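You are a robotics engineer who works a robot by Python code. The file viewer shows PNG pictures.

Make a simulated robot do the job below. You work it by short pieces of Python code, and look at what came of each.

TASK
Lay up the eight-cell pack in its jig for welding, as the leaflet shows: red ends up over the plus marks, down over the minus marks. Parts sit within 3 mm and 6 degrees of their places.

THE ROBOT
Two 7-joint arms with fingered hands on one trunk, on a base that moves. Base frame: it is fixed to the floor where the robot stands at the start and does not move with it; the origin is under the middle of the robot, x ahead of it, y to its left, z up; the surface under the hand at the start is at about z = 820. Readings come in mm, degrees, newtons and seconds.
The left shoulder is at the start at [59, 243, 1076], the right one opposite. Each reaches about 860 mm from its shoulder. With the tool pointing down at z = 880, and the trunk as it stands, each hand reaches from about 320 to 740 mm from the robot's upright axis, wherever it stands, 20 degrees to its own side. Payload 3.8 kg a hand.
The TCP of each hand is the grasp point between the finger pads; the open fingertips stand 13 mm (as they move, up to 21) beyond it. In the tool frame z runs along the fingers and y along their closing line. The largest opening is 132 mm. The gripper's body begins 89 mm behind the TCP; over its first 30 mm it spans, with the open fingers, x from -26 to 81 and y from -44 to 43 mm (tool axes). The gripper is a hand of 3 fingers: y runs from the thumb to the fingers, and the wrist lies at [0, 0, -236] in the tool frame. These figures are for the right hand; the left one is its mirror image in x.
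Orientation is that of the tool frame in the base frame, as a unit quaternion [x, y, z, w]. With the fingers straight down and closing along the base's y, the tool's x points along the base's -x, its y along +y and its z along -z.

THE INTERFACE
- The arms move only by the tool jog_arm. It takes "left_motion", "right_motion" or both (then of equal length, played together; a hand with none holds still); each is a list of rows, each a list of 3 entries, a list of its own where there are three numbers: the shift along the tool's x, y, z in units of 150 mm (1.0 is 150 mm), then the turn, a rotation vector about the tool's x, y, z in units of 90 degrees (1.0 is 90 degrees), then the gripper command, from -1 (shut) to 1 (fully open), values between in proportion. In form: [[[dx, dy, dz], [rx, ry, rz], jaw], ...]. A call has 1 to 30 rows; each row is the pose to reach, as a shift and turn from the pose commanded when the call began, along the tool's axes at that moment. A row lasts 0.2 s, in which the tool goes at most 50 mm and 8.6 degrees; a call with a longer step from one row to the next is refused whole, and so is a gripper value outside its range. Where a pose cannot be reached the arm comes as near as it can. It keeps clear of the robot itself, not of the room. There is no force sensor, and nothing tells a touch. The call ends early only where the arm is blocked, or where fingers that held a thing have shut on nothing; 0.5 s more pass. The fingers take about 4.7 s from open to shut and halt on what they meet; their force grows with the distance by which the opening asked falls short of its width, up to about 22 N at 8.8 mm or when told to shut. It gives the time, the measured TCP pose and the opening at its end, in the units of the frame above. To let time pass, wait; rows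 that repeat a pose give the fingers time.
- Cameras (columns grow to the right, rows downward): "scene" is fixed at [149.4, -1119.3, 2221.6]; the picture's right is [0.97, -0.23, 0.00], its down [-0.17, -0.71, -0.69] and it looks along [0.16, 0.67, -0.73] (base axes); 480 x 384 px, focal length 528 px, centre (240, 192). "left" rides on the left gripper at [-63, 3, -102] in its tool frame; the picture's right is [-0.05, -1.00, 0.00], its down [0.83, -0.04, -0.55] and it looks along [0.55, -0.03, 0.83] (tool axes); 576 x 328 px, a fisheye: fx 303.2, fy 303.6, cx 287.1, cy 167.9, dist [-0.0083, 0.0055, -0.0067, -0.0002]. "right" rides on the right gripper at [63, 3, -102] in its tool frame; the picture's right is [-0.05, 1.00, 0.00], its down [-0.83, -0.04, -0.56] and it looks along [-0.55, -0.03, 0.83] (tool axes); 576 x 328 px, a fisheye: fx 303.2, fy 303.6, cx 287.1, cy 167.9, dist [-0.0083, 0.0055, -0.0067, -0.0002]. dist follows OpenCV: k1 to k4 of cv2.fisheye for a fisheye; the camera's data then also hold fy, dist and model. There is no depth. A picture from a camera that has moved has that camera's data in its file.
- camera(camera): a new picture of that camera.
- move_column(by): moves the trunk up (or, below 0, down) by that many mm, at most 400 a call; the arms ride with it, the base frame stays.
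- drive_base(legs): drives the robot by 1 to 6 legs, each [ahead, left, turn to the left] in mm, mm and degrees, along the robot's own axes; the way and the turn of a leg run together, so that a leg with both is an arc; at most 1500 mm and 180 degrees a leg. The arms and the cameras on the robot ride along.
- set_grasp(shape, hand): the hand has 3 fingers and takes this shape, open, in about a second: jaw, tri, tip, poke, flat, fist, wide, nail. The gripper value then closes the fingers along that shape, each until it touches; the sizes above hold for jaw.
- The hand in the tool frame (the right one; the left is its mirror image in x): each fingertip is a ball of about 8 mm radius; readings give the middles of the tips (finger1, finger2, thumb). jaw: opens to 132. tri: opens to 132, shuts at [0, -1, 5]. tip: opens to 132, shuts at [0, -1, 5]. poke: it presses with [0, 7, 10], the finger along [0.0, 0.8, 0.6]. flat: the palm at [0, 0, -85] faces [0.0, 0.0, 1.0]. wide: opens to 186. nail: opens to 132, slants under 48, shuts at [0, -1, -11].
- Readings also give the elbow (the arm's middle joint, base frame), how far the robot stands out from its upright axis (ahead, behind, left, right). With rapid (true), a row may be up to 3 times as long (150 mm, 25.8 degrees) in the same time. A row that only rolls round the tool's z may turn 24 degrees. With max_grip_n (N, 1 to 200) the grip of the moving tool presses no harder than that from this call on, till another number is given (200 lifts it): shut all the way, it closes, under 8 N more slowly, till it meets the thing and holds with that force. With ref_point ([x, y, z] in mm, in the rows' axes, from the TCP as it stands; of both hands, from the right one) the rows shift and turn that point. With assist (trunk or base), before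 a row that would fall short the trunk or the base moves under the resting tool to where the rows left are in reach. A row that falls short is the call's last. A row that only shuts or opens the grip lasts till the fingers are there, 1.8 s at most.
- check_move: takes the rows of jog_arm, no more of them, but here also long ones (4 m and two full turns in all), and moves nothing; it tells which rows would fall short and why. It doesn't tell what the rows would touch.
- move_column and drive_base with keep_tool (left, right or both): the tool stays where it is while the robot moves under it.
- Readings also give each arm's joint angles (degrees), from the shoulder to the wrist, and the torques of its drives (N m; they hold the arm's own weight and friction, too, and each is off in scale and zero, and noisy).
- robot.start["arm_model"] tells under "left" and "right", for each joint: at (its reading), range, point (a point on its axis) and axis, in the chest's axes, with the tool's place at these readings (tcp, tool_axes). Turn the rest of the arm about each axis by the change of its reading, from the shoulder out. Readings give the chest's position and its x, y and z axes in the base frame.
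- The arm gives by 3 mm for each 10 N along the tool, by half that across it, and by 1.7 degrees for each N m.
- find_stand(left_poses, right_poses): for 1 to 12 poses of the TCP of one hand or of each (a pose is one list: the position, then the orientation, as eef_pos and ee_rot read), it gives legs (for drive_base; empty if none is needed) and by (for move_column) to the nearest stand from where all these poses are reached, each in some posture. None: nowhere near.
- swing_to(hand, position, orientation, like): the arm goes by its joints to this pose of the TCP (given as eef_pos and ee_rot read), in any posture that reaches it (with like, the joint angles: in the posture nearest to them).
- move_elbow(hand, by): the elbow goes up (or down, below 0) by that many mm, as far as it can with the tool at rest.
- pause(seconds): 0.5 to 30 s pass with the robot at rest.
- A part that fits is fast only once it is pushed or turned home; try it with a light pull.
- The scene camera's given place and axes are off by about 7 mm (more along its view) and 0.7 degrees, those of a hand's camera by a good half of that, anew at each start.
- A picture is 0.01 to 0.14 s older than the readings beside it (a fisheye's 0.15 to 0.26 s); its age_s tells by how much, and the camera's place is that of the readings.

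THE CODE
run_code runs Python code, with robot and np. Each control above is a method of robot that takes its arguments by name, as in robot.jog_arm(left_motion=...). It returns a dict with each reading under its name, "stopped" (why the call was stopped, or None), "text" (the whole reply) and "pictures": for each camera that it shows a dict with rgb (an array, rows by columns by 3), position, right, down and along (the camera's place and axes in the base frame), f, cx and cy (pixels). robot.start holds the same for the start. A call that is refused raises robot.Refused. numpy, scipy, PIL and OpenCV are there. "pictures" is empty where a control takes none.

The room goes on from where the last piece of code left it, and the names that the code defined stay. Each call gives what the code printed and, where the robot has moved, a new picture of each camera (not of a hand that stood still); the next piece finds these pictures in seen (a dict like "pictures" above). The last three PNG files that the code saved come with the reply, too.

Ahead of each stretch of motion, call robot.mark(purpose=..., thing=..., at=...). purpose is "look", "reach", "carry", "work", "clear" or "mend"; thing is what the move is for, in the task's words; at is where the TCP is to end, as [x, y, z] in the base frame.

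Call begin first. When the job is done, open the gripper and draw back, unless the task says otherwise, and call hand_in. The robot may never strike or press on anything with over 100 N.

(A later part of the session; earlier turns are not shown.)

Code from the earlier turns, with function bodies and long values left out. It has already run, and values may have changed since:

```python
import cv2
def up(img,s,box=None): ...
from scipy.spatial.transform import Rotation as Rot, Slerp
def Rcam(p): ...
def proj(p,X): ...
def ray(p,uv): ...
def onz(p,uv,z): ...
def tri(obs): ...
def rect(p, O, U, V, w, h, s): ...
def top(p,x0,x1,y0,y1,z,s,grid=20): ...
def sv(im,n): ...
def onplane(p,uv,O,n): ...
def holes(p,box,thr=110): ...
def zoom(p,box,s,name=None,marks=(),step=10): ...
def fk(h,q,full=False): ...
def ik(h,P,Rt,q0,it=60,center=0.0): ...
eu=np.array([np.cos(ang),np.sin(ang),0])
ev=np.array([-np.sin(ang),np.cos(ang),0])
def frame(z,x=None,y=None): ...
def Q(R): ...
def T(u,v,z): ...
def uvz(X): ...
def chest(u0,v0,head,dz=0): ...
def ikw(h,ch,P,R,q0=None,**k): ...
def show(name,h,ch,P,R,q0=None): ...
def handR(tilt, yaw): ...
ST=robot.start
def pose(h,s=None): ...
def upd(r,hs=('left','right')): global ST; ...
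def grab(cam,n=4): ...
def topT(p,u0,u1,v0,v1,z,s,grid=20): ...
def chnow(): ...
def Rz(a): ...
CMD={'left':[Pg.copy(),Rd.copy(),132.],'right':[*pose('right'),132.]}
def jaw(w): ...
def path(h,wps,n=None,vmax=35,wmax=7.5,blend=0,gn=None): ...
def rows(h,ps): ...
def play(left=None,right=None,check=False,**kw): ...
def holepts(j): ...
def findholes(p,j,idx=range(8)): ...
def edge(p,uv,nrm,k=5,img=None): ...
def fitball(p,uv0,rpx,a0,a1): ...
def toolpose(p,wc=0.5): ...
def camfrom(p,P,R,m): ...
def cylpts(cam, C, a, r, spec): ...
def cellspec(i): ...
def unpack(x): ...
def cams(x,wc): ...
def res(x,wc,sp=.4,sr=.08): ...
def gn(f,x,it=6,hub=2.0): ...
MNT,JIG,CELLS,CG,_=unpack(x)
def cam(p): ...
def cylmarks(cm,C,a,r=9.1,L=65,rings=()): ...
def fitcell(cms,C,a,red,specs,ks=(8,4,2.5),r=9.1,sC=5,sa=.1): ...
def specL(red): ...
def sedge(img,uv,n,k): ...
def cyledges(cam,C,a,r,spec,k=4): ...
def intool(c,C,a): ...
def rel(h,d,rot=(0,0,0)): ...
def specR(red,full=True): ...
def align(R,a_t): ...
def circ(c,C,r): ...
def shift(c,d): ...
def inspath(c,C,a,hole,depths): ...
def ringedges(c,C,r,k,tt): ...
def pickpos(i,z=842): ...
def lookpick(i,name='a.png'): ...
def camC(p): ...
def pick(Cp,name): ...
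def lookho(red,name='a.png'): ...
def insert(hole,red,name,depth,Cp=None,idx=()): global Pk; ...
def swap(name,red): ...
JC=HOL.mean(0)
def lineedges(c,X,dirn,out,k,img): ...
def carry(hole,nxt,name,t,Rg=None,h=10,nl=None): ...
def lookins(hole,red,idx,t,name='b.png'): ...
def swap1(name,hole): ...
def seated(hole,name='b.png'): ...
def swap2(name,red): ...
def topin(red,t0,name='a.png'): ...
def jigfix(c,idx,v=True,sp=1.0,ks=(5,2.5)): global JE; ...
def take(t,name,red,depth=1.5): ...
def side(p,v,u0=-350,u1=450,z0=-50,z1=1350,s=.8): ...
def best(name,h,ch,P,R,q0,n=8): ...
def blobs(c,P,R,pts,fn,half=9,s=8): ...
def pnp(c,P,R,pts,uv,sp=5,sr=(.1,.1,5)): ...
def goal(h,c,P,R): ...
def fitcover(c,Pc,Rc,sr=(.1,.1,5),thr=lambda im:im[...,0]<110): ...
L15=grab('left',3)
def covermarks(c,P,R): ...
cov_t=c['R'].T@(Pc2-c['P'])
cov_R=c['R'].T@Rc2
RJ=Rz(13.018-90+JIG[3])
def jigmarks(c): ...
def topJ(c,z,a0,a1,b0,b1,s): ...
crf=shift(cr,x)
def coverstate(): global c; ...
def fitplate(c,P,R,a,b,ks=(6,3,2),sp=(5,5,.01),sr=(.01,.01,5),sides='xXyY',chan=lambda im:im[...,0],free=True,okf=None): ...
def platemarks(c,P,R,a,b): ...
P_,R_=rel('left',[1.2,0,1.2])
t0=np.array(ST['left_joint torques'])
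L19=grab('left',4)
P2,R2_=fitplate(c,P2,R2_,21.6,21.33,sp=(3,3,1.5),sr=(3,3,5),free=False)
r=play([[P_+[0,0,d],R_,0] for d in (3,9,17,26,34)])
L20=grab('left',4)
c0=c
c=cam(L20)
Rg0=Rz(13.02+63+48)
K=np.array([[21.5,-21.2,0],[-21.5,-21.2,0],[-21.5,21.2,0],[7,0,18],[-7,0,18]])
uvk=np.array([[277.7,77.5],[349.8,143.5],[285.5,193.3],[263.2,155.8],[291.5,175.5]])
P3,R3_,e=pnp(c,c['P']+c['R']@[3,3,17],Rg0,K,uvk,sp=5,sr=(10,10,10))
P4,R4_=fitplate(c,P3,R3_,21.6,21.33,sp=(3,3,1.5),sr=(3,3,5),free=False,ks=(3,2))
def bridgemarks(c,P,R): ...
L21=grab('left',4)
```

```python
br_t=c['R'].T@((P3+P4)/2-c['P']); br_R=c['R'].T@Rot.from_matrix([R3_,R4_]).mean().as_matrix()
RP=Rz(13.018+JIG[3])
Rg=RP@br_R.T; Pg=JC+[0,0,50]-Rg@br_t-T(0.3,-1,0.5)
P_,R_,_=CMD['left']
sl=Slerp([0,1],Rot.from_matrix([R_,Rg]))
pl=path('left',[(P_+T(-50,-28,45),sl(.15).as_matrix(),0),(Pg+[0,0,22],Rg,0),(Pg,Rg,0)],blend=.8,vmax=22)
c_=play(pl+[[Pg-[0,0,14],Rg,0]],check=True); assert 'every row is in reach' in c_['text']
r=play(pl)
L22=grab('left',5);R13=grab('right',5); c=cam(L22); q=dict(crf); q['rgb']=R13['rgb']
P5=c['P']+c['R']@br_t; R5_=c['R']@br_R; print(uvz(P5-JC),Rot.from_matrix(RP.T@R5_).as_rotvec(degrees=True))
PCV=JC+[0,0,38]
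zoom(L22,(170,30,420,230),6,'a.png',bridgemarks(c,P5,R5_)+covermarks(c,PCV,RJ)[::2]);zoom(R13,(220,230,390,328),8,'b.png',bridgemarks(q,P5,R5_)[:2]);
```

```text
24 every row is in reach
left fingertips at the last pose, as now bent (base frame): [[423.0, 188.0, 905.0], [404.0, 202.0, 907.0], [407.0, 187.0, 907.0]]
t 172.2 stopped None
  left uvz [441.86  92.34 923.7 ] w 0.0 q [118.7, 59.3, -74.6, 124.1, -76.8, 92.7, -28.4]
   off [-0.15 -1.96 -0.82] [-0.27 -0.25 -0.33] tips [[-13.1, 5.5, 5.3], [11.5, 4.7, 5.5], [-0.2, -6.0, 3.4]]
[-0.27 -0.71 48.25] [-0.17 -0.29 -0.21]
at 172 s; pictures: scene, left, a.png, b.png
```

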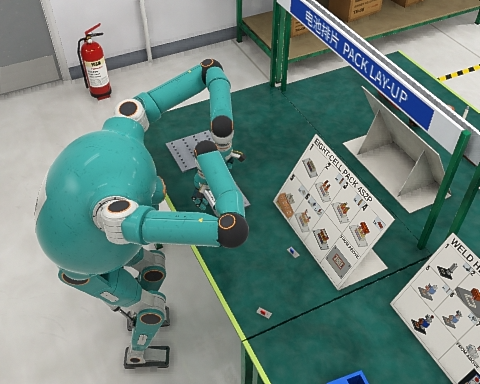

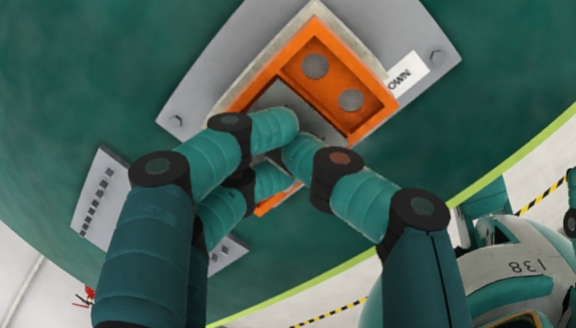

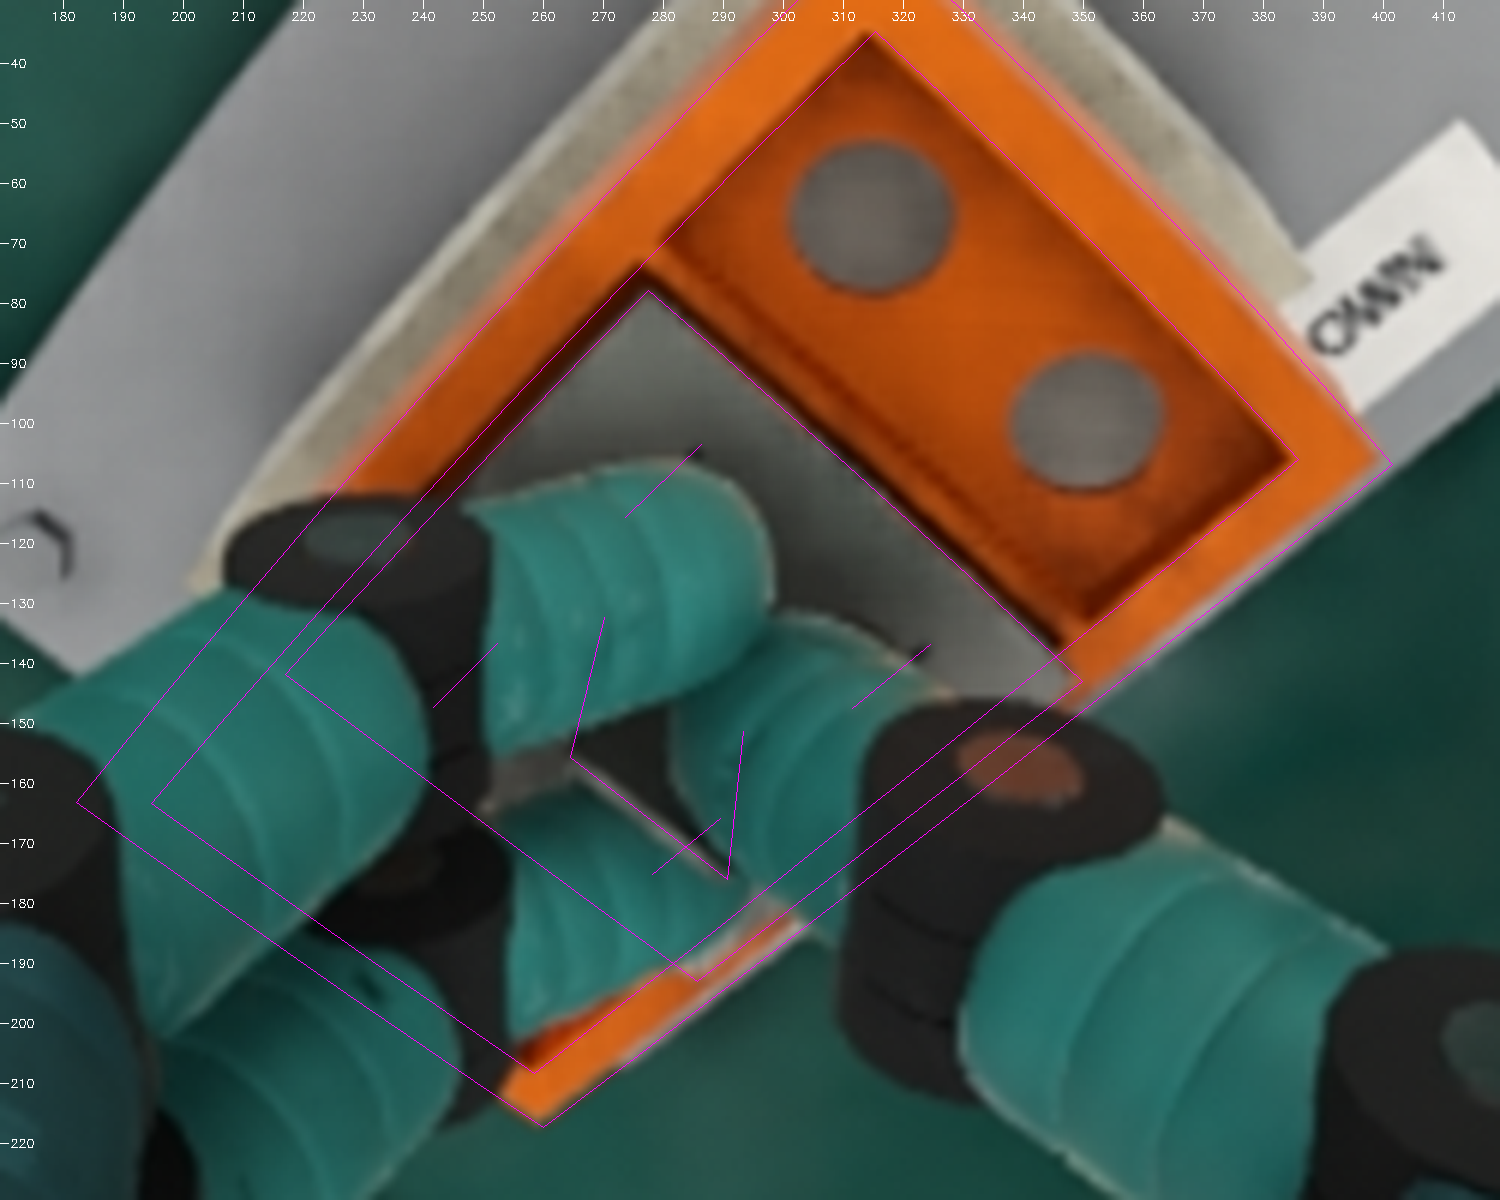

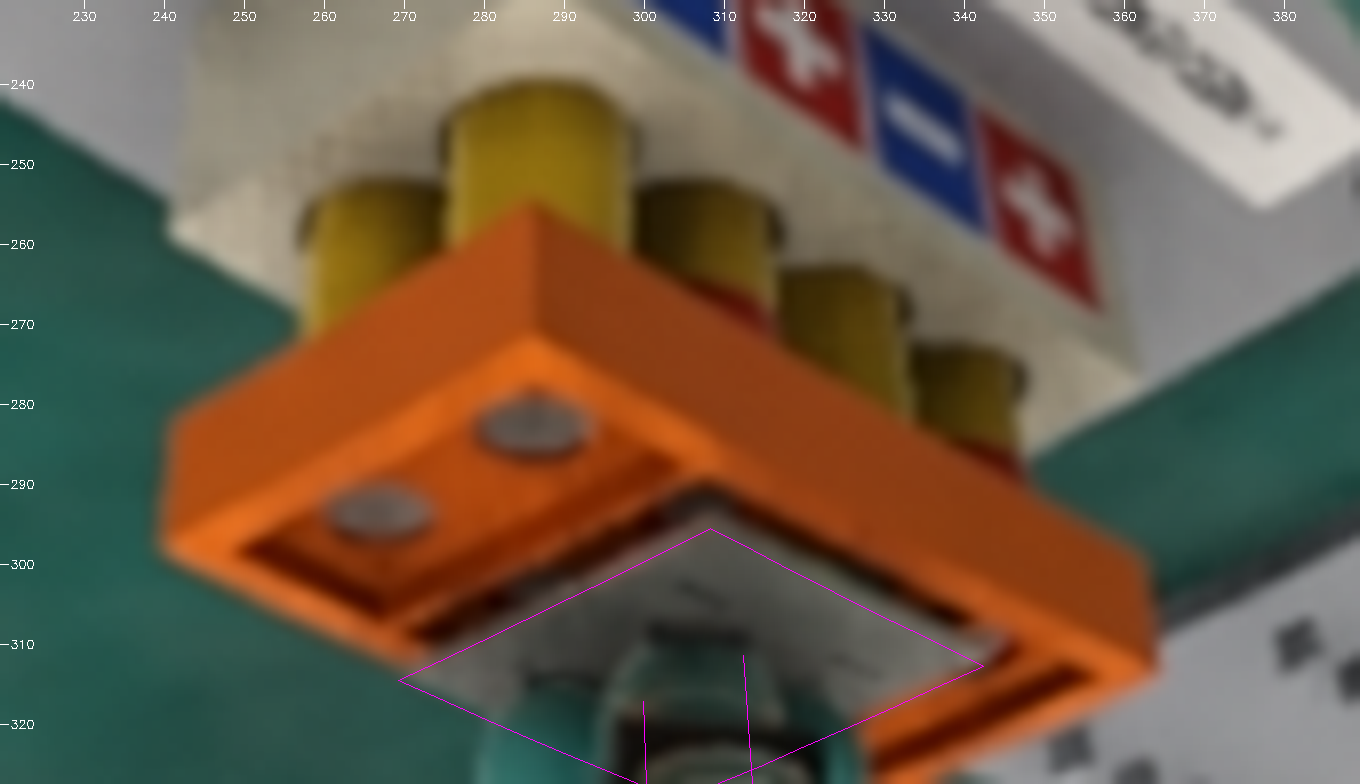

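```python
def seg(a,b,out,ch,n=13):
    a=np.array(a,float);b=np.array(b,float); return dict(X=np.linspace(a+(b-a)*.06,b-(b-a)*.06,n),d=(b-a)/np.linalg.norm(b-a),o=np.array(out,float),ch=ch)
CHN={'R':lambda im:im[...,0],'B':lambda im:im[...,2],'O':lambda im:im[...,0]-im[...,2]}
orange=lambda v:(v[:,0]>v[:,1]*1.5)&(v[:,0]>v[:,2]*2)&(v[:,0]>30)
teal=lambda v:(v[:,1]>v[:,0]+18)
grey=lambda v:(np.abs(v[:,0]-v[:,1])<28)&(np.abs(v[:,1]-v[:,2])<22)&(v[:,2]>48)
def covsegs(pockets=(0,1,2)):
    S=[]; h=4.5
    for s in (1,-1):
        S+=[dict(seg([-49.2,s*26.8,h],[49.2,s*26.8,h],[0,s,0],'O',21),ok=lambda i,o:orange(i)&(i[:,0]>150)),dict(seg([s*49.2,-26.8,h],[s*49.2,26.8,h],[s,0,0],'O'),ok=lambda i,o:orange(i)&(i[:,0]>150))]
        S+=[dict(seg([-44.2,s*21.8,h],[44.2,s*21.8,h],[0,-s,0],'R',21),ok=lambda i,o:orange(i)&orange(o)),dict(seg([s*44.2,-21.8,h],[s*44.2,21.8,h],[-s,0,0],'R'),ok=lambda i,o:orange(i)&orange(o))]
    return S
def getE(c,P,R,S,k):
    E=[]; im=c['rgb'].astype(float)
    for s in S:
        e,n,g,ci,co,ok=lineedges(c,P+s['X']@R.T,R@s['d'],R@s['o'],k,CHN[s['ch']](im)); ok&=(g>s.get('g',8))&s['ok'](ci,co); E.append((s['X'][ok],e[ok],n[ok]))
    return [np.concatenate(z) for z in zip(*E)],[len(z[0]) for z in E]
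def fitobj(cs,Ss,P,R,sp=2,sr=(.3,.3,1),ks=(4,2.5,2),v=True):
    x=np.zeros(6); g=lambda x:(P+x[:3],R@Rot.from_rotvec(x[3:],degrees=True).as_matrix())
    for k in ks:
        Es=[getE(c,*g(x),S,k) for c,S in zip(cs,Ss)]
        x,sd,rr=gn(lambda x:np.concatenate([((proj(c,g(x)[0]+E[0][0]@g(x)[1].T)-E[0][1])*E[0][2]).sum(1)/.5 for c,E in zip(cs,Es)]+[x[:3]/sp,x[3:]/np.array(sr)]),x,6,1)
    if v: print('  fit d',uvz(x[:3]),x[3:],'n',[E[1] for E in Es],'res %.2f'%(np.median(np.abs(rr))*.5),'sd',sd)
    return (*g(x),[E[0][1] for E in Es])
def recam(c,P,R,P0,R0):
    """move the camera so that the thing seen at P,R stands at P0,R0"""
    D=R0@R.T; q=dict(c); q['position']=P0+D@(c['position']-P); q['P']=P0+D@(c['P']-P); q['R']=D@c['R']; q['right'],q['down'],q['along']=(D@Rcam(c)).T; return q
def coverfix(c,**k):
    P,R,e=fitobj([c],[covsegs()],PCV,RJ,**k); return recam(c,P,R,PCV,RJ)
cL=coverfix(c); cR=coverfix(q)
def platesegs(a,b):
    ok=lambda i,o:grey(i)&(o[:,2]<45)&~teal(o)&(o[:,0]>o[:,2]+8)
    return [dict(seg(p0,p1,o,'B',15),ok=ok,g=5) for p0,p1,o in (([a,-b,0],[a,b,0],[1,0,0]),([-a,-b,0],[-a,b,0],[-1,0,0]),([-a,b,0],[a,b,0],[0,1,0]),([-a,-b,0],[a,-b,0],[0,-1,0]))]
P5=cL['P']+cL['R']@br_t; R5_=cL['R']@br_R; print('left only',uvz(P5-PCV),Rot.from_matrix(RP.T@R5_).as_rotvec(degrees=True))
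P6,R6_,es=fitobj([cL,cR],[platesegs(21.5,21.2)]*2,P5,R5_,sp=2,sr=(2,2,2)); print('both',uvz(P6-PCV),Rot.from_matrix(RP.T@R6_).as_rotvec(degrees=True))
zoom(L22,(170,30,420,230),6,'a.png',bridgemarks(cL,P6,R6_)+covermarks(cL,PCV,RJ)[::2]);zoom(R13,(220,230,390,328),8,'b.png',bridgemarks(cR,P6,R6_)+covermarks(cR,PCV,RJ)[::2]);
```

```text
fit d [ 0.21  0.39 -0.66] [ 0.02 -0.02  0.07] n [[9, 13, 11, 13, 13, 1, 6, 0]] res 0.19 sd [0.1  0.05 0.26 0.29 0.19 0.1 ]
  fit d [-0.31 -0.74 -0.17] [ 0.17 -0.17  0.3 ] n [[7, 8, 6, 8, 14, 5, 11, 4]] res 0.19 sd [0.4  0.68 0.46 0.2  0.18 0.26]
left only [-0.47 -1.1  10.9 ] [-0.15 -0.27 -0.28]
  fit d [-0.33  0.56 -1.45] [ 1.98 -0.62 -0.03] n [[7, 0, 0, 15], [0, 14, 6, 15]] res 0.24 sd [0.15 0.08 0.17 0.36 0.69 0.34]
both [-0.8  -0.54  9.45] [ 1.83 -0.9  -0.31]
at 172 s; pictures: a.png, b.png
```

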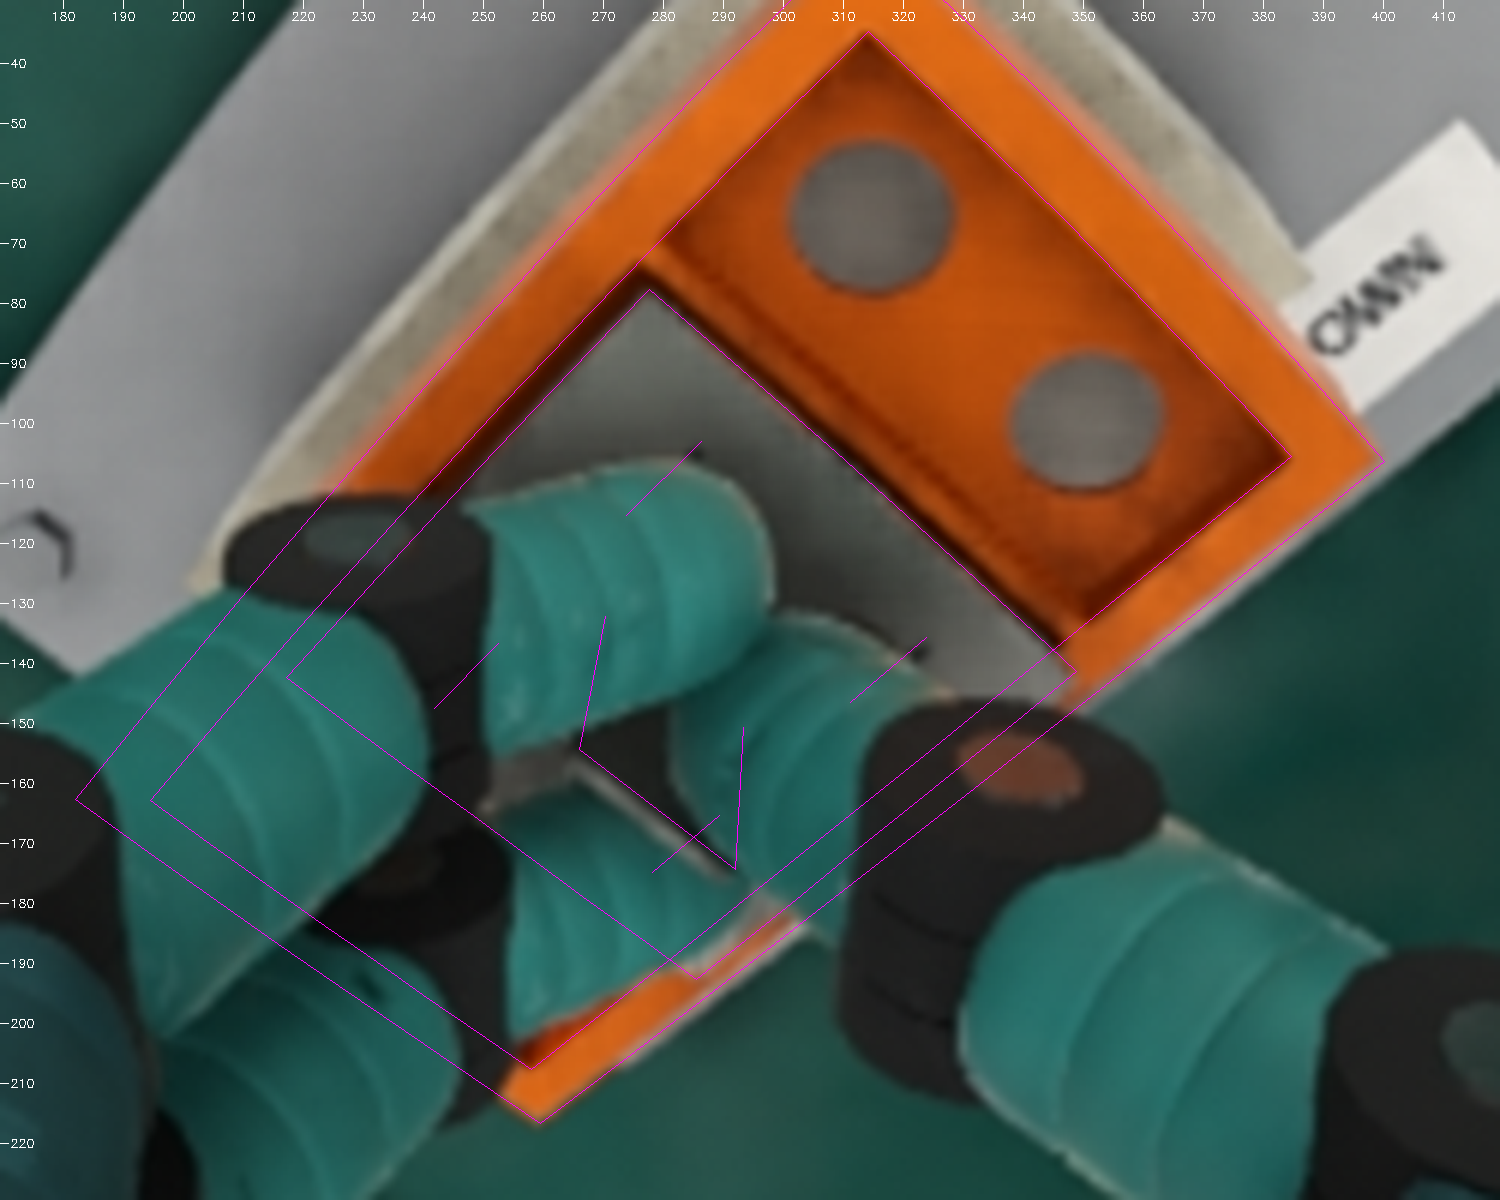

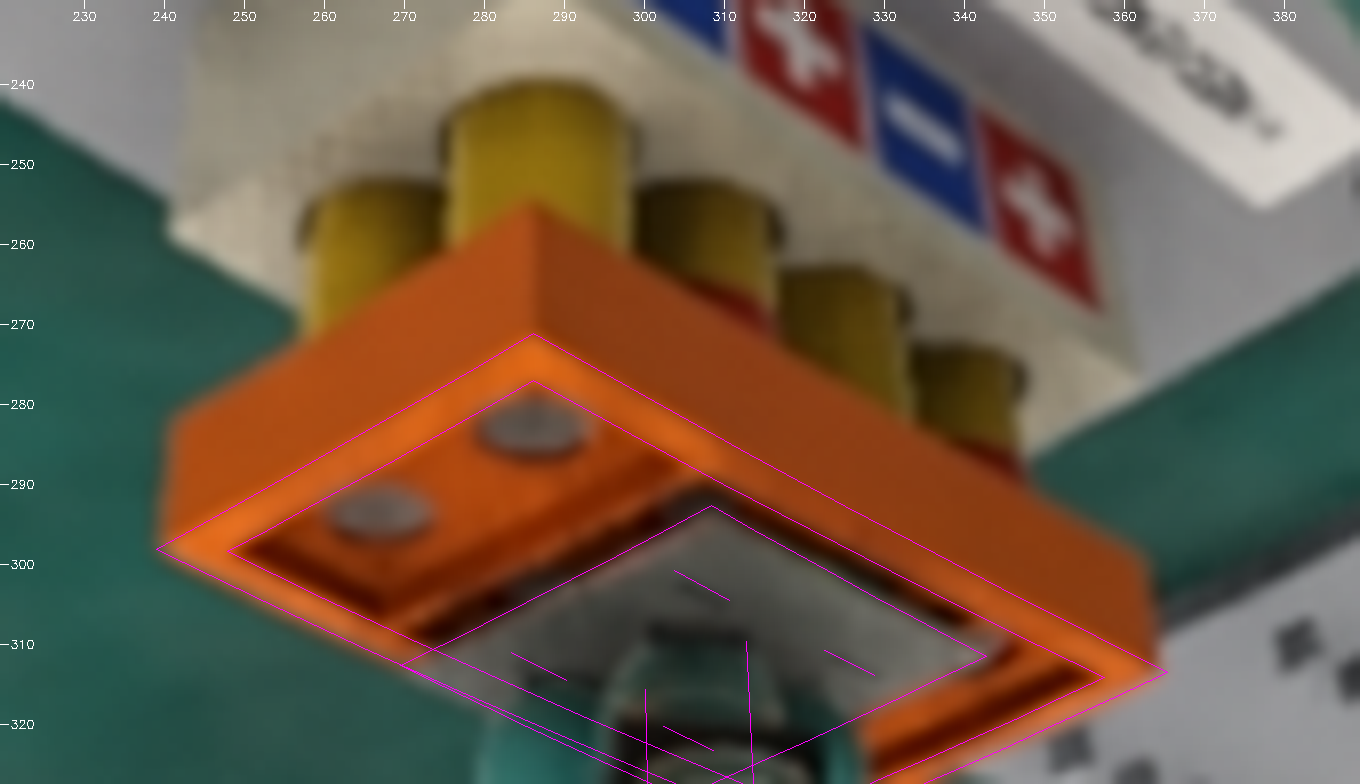

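```python
def objgoal(h,c,P,R,P0,R0):
    D=R0@R.T; return goal(h,c,P0+D@(c['P']-P),D@c['R'])
Pm=(P5+P6)/2; Rm=Rot.from_matrix([R5_,R6_]).mean([.6,.4]).as_matrix()
br_t=cL['R'].T@(Pm-cL['P']); br_R=cL['R'].T@Rm
Pg,Rg=objgoal('left',cL,Pm,Rm,PCV+[0,0,6.5],RP); oL=cL['P']-CMD['left'][0]; oR=cL['R']@CMD['left'][1].T
t0=np.array(ST['left_joint torques'])
r=play([[Pg+[0,0,1.7],Rg,0],[Pg,Rg,0]]); print(np.array(r['left_joint torques'])-t0)
def bridgestate():
    global cL,Pm,Rm
    pl_=grab('left',4);pr_=grab('right',4); q=dict(cR); q['rgb']=pr_['rgb']
    cL=coverfix(camfrom(pl_,CMD['left'][0]+oL,oR@CMD['left'][1],MNT['left']))
    Pm=cL['P']+cL['R']@br_t; Rm=cL['R']@br_R; print('by hand',uvz(Pm-PCV),Rot.from_matrix(RP.T@Rm).as_rotvec(degrees=True))
    P6,R6_,es=fitobj([cL,q],[platesegs(21.5,21.2)]*2,Pm,Rm,sp=2,sr=(2,2,2)); print('both',uvz(P6-PCV),Rot.from_matrix(RP.T@R6_).as_rotvec(degrees=True))
    zoom(pl_,(200,50,390,220),7,'a.png',bridgemarks(cL,Pm,Rm)[:2]);zoom(pr_,(220,230,390,328),8,'b.png');
bridgestate()
```

```text
t 172.8 stopped None
  left uvz [441.59  93.84 920.5 ] w 0.0 q [118.0, 59.8, -74.6, 124.1, -76.8, 92.2, -28.6]
   off [-1.2  -1.42 -0.41] [ 0.12 -0.11  0.02] tips [[-13.1, 5.5, 5.3], [11.5, 4.7, 5.5], [-0.2, -6.0, 3.4]]
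[-0.13 -0.27 -0.54 -0.01 -0.01 -0.01  0.  ]
  fit d [ 0.31 -0.74 -0.56] [ 0.03 -0.18 -0.21] n [[12, 13, 8, 13, 14, 1, 8, 1]] res 0.15 sd [0.09 0.05 0.24 0.28 0.17 0.09]
by hand [-0.31  0.72  7.06] [0.19 0.04 0.2 ]
  fit d [-0.24  0.32 -0.84] [1.07 0.68 0.36] n [[7, 3, 0, 15], [0, 15, 5, 14]] res 0.12 sd [0.09 0.08 0.16 0.35 0.5  0.21]
both [-0.55  1.04  6.23] [1.26 0.72 0.56]
at 173 s; pictures: scene, a.png, b.png
```

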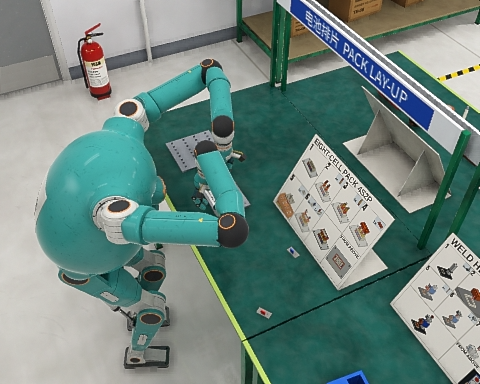

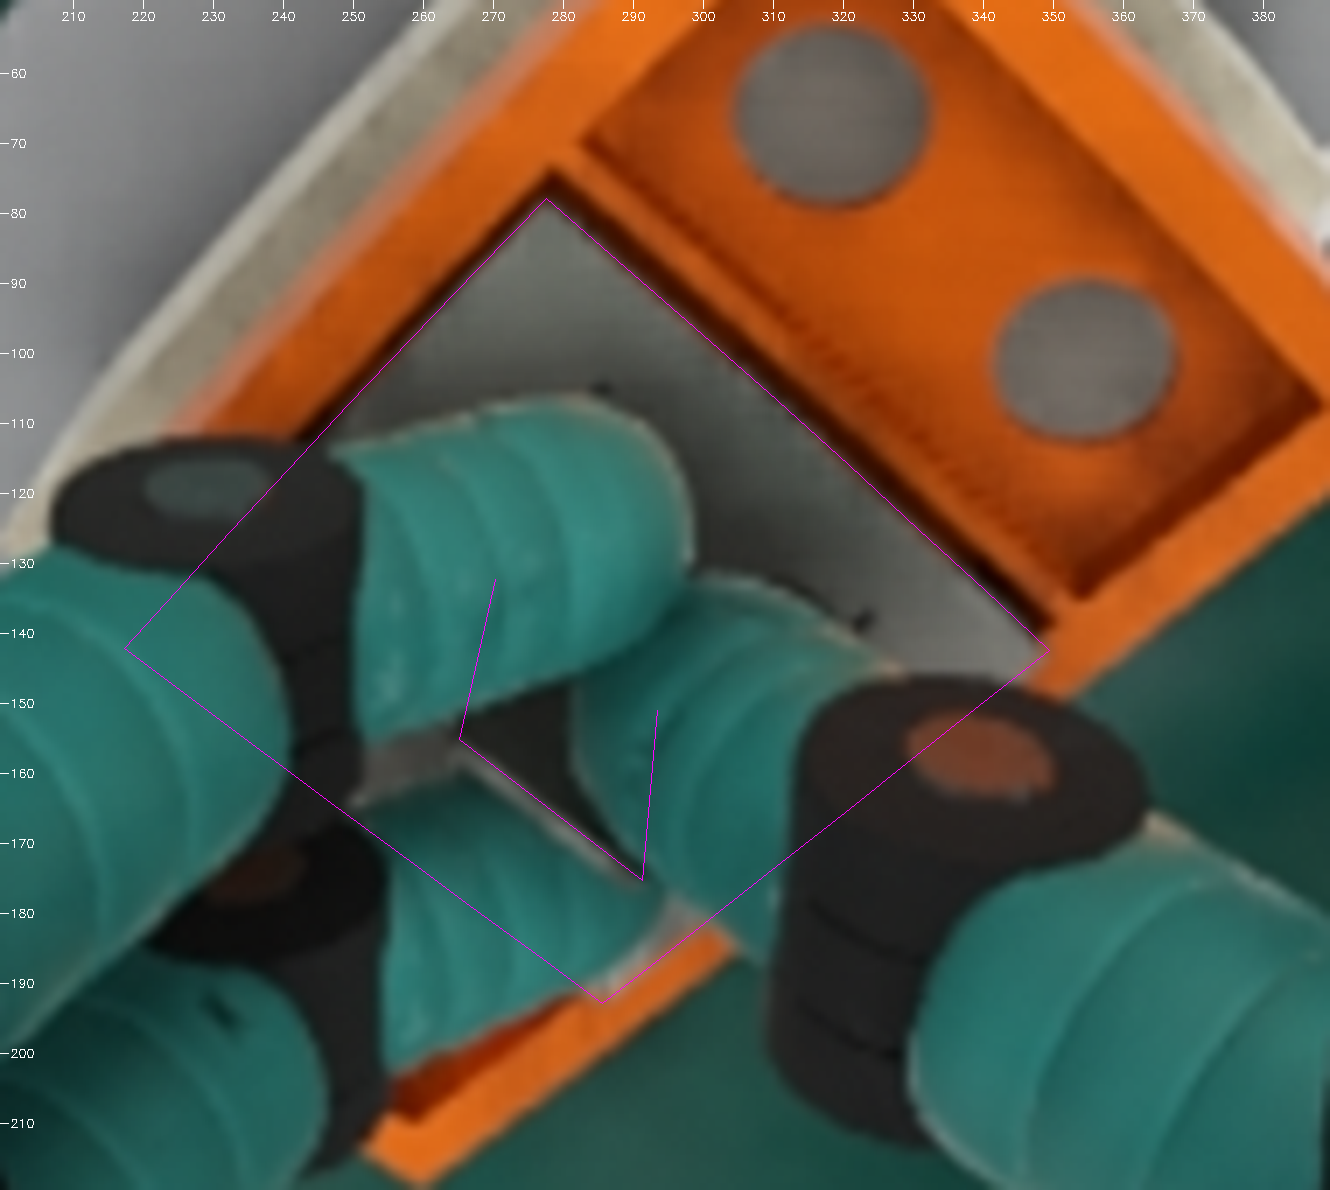

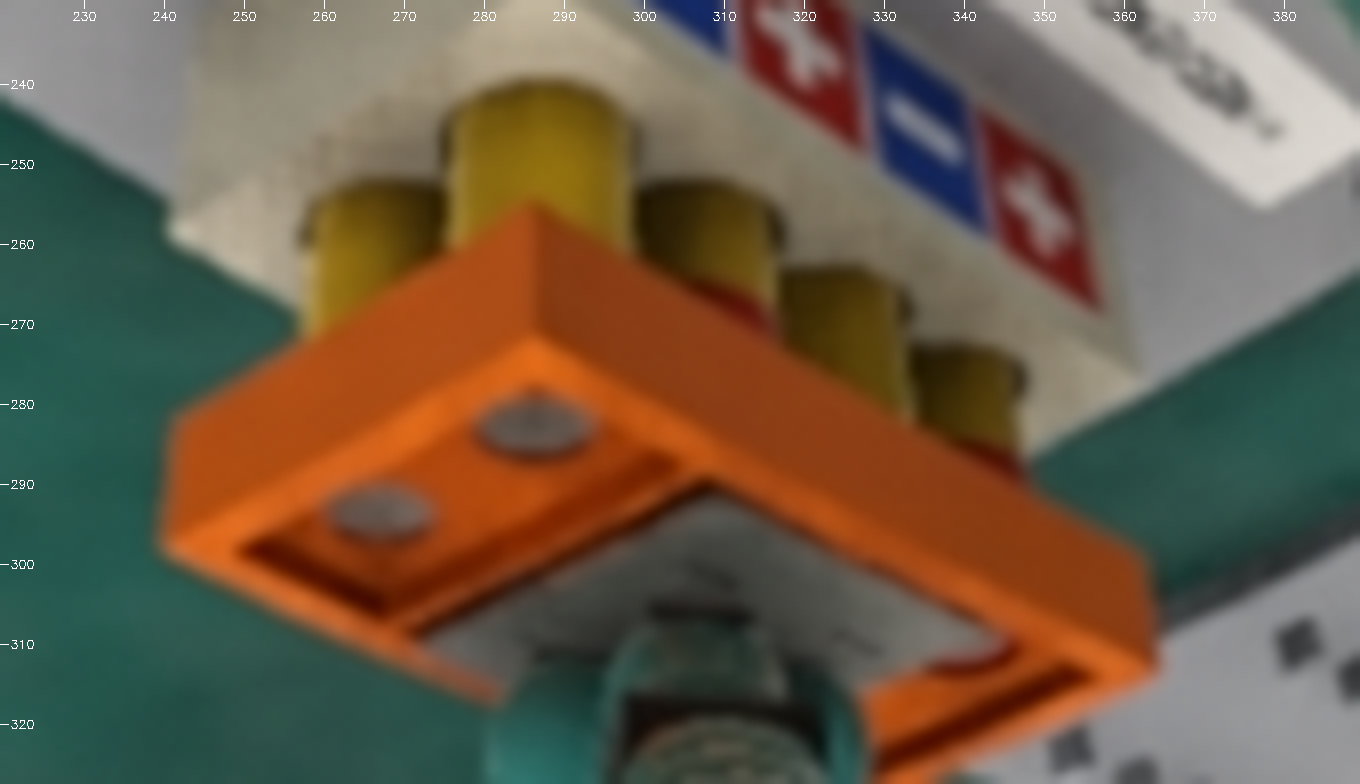

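```python
P_,R_,_=CMD['left']; R_=Rz(-.3)@R_; Pq=P_+T(.4,-.7,0)
r=play([[Pq-[0,0,d],R_,0] for d in (.3,1.4,2.6,4,5.2)]); print(np.array(r['left_joint torques'])-t0)
bridgestate()
```

```text
t 174.0 stopped None
  left uvz [443.73  93.34 917.8 ] w 0.0 q [117.6, 59.6, -74.8, 123.9, -77.5, 92.0, -29.2]
   off [ 0.54 -1.22  2.09] [ 0.16 -0.25 -0.15] tips [[-13.1, 5.5, 5.3], [11.5, 4.7, 5.5], [-0.2, -6.0, 3.4]]
[-1.13 -0.81 -1.55 -0.2   0.13 -0.03 -0.09]
  fit d [-0.71  0.07 -1.59] [ 0.09 -0.17 -0.12] n [[10, 13, 5, 13, 14, 2, 10, 1]] res 0.20 sd [0.1  0.05 0.24 0.28 0.16 0.09]
by hand [ 1.14 -0.79  2.88] [ 0.17  0.09 -0.19]
  fit d [-0.5   2.15  0.48] [5.18 0.17 0.69] n [[0, 5, 1, 8], [2, 15, 4, 4]] res 0.23 sd [0.09 0.11 0.17 0.4  0.48 0.26]
both [0.64 1.35 3.36] [5.35 0.25 0.49]
at 174 s; pictures: scene, left, a.png, b.png
```

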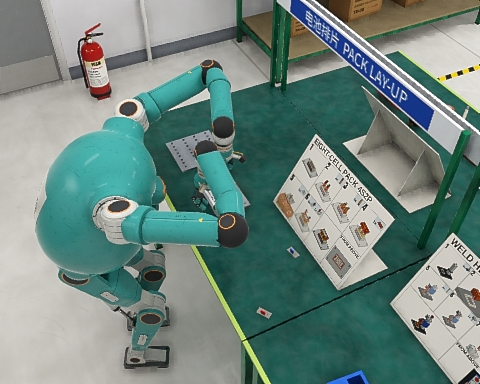

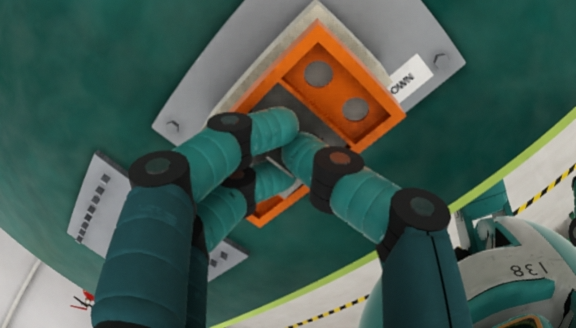

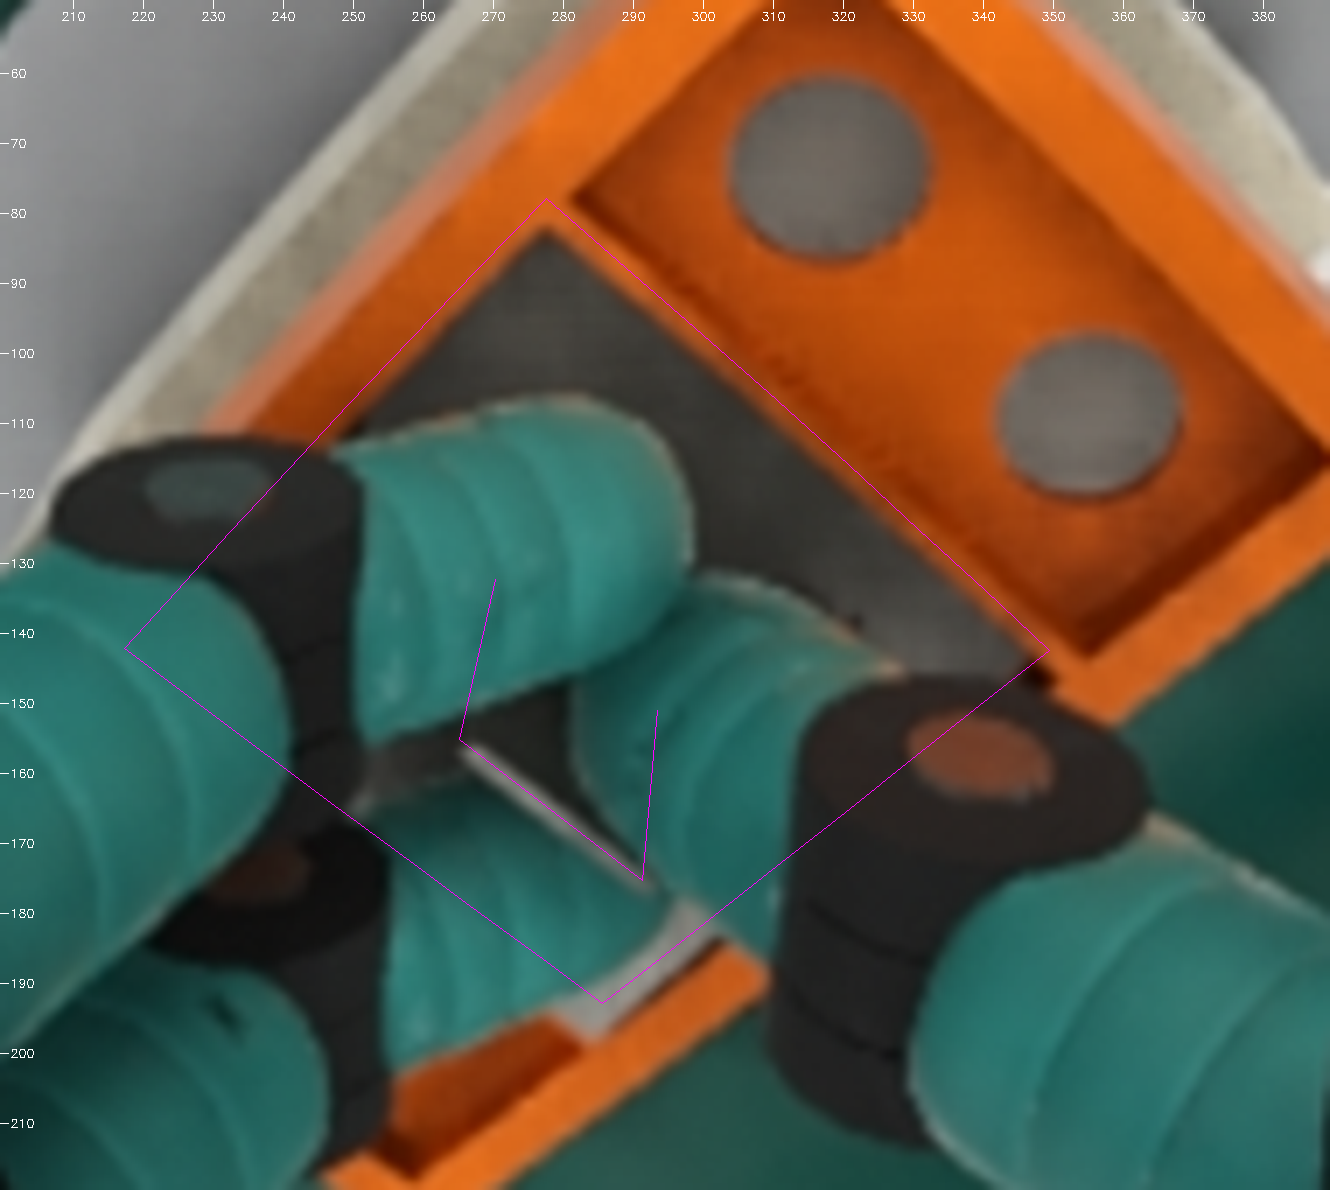

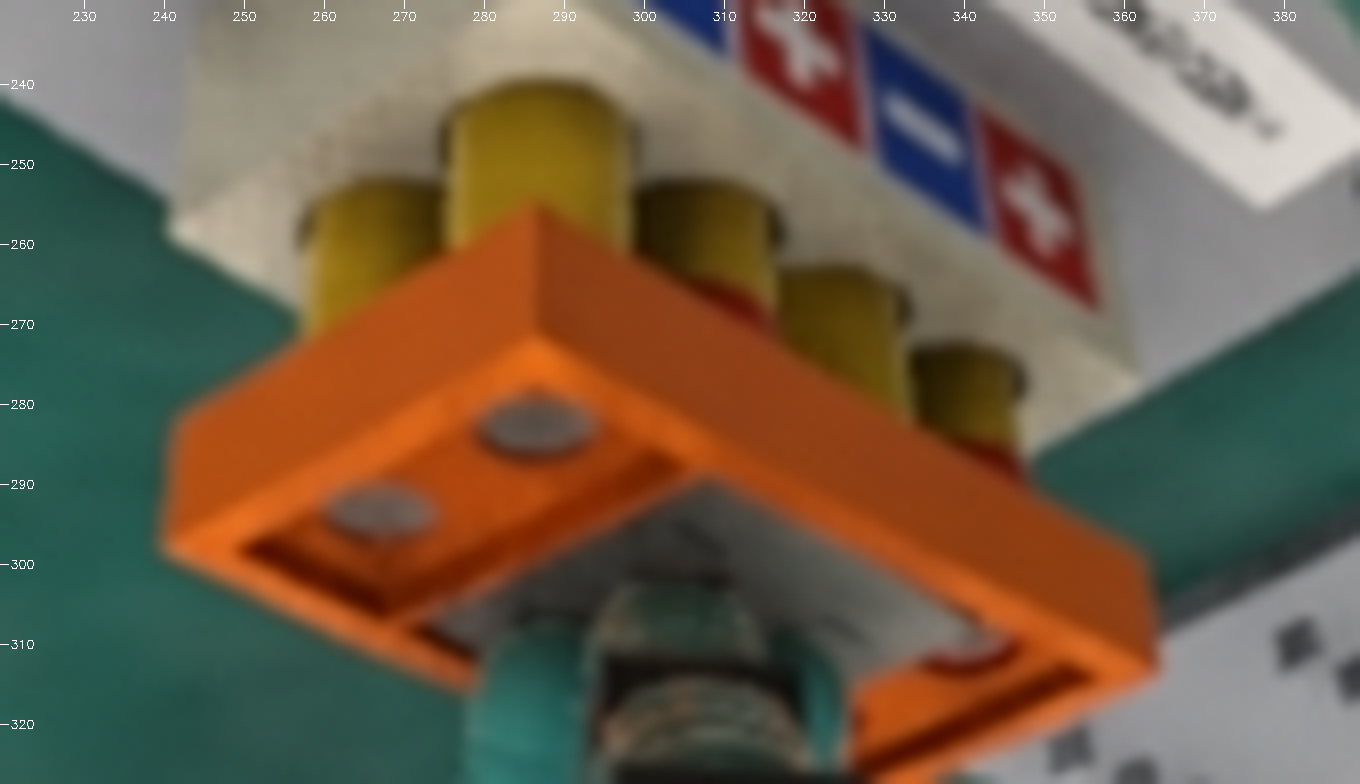

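```python
for z in (5,5.5,6): print(z,(onz(cL,np.array([[284.5,198.6],[302.5,183.8],[278.5,194.5]]),PCV[2]+z)-PCV)@RP)
print('rim',(onz(cL,np.array([[277.3,81.7],[350.7,147.3],[281,78],[354.7,143.7],[259,218.3]]),PCV[2]+4.5)-PCV)@RP)
print('right edge',(onz(cL,np.array([[346,146]]),PCV[2]+1.3)-PCV)@RP)
c15=cam(L15); P15=c15['P']+c15['R']@cov_t; R15=c15['R']@cov_R; P15,R15,_=fitobj([c15],[covsegs()],P15,R15)
im=rect(c15,P15+R15@[-52,-30,4.5],R15[:,0],R15[:,1],104,60,14).copy()
for a in (-44.2,-23.6,-21.6,21.6,23.6,44.2): cv2.line(im,(int((a+52)*14),100),(int((a+52)*14),300),(255,255,255),1)
for b in (-21.8,21.8): cv2.line(im,(600,int((b+30)*14)),(800,int((b+30)*14)),(255,255,255),1)
sv(im,'a.png')
```

```text
5 [[-21.41  22.37   5.  ]
 [-21.04   8.9    5.  ]
 [-17.44  22.47   5.  ]]
5.5 [[-21.13  22.     5.5 ]
 [-20.76   8.59   5.5 ]
 [-17.18  22.1    5.5 ]]
6 [[-20.85  21.64   6.  ]
 [-20.48   8.28   6.  ]
 [-16.91  21.73   6.  ]]
rim [[ 21.88 -21.33   4.5 ]
 [-21.9  -21.19   4.5 ]
 [ 21.86 -23.52   4.5 ]
 [-21.73 -23.72   4.5 ]
 [-21.77  43.73   4.5 ]]
right edge [[-21.64 -19.     1.3 ]]
  fit d [ 0.03 -0.03  0.39] [-0.01  0.14 -0.09] n [[21, 13, 21, 13, 20, 13, 21, 13]] res 0.20 sd [0.04 0.03 0.08 0.2  0.09 0.05]
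at 174 s; pictures: a.png
```

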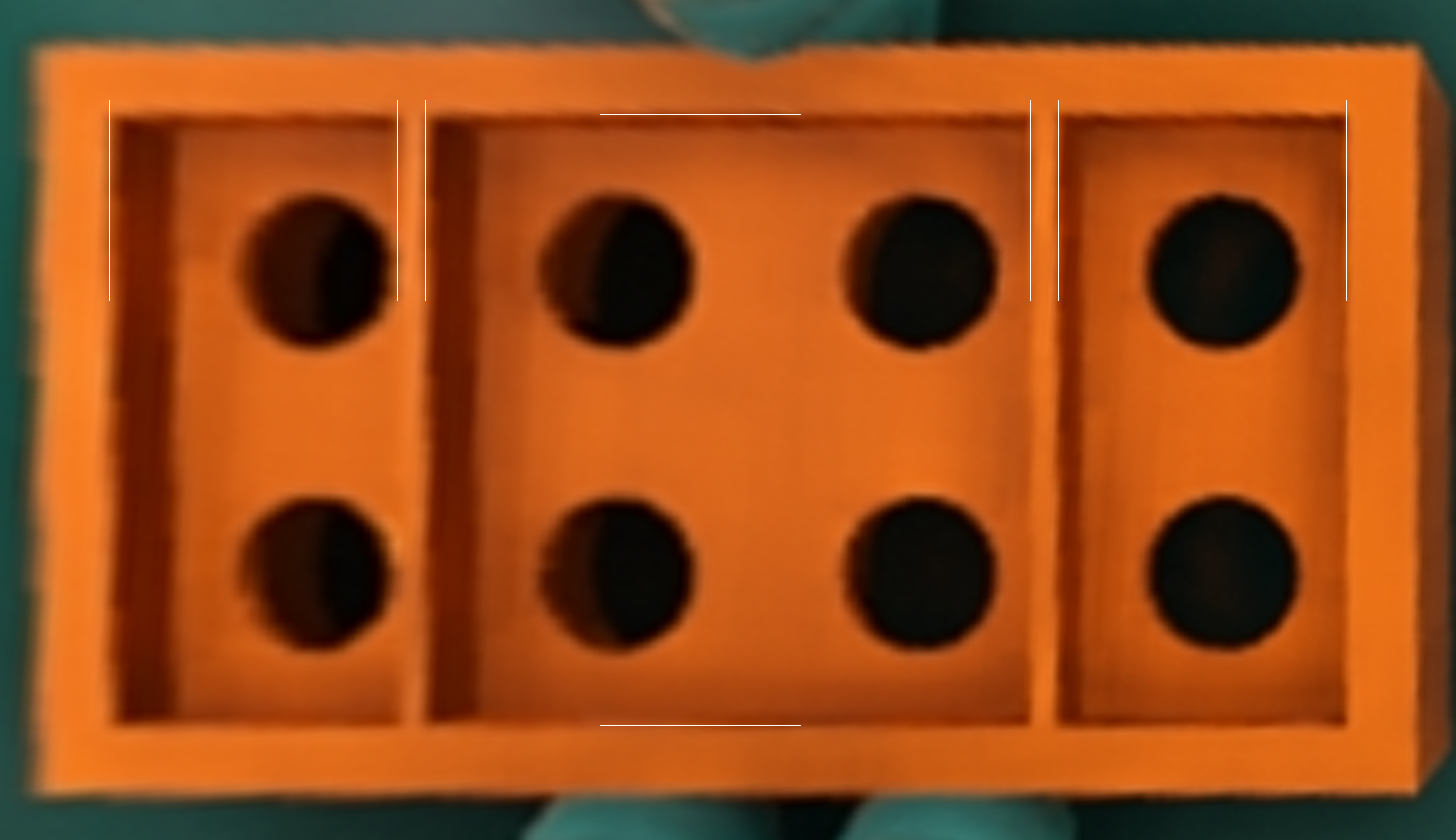

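```python
P_,R_,_=CMD['left']
robot.mark(purpose='mend',thing='bridge plate',at=(P_+T(0,-1.8,0)).tolist())
r=play([[P_+T(0,-.6,.6),R_,0],[P_+T(-.1,-1.3,.6),R_,0],[P_+T(-.2,-1.9,.3),R_,0],[P_+T(-.2,-1.9,-.4),R_,0]]); print(np.array(r['left_joint torques'])-t0)
bridgestate()
```

```text
t 175.4 stopped None
  left uvz [443.33  91.18 915.7 ] w 0.0 q [117.5, 59.3, -74.9, 123.7, -77.6, 91.9, -29.2]
   off [ 0.34 -1.48  0.39] [ 0.12 -0.09 -0.29] tips [[-12.1, 3.8, 3.3], [11.2, 3.1, 4.9], [-0.2, -4.4, 3.5]]
[-0.27  0.02  0.   -0.14 -0.1  -0.18 -0.01]
  fit d [-0.78 -1.19 -0.1 ] [ 0.09 -0.17  0.29] n [[9, 13, 5, 13, 13, 3, 12, 2]] res 0.16 sd [0.1  0.05 0.22 0.28 0.15 0.08]
by hand [ 0.99 -1.43  1.  ] [ 0.17  0.09 -0.59]
  fit d [0.14 1.67 0.54] [-0.17  1.98  1.65] n [[0, 5, 0, 3], [1, 14, 6, 0]] res 0.27 sd [0.1  0.19 0.24 0.41 0.63 0.41]
both [1.13 0.24 1.54] [0.01 2.07 1.06]
at 176 s; pictures: scene, a.png, b.png
```

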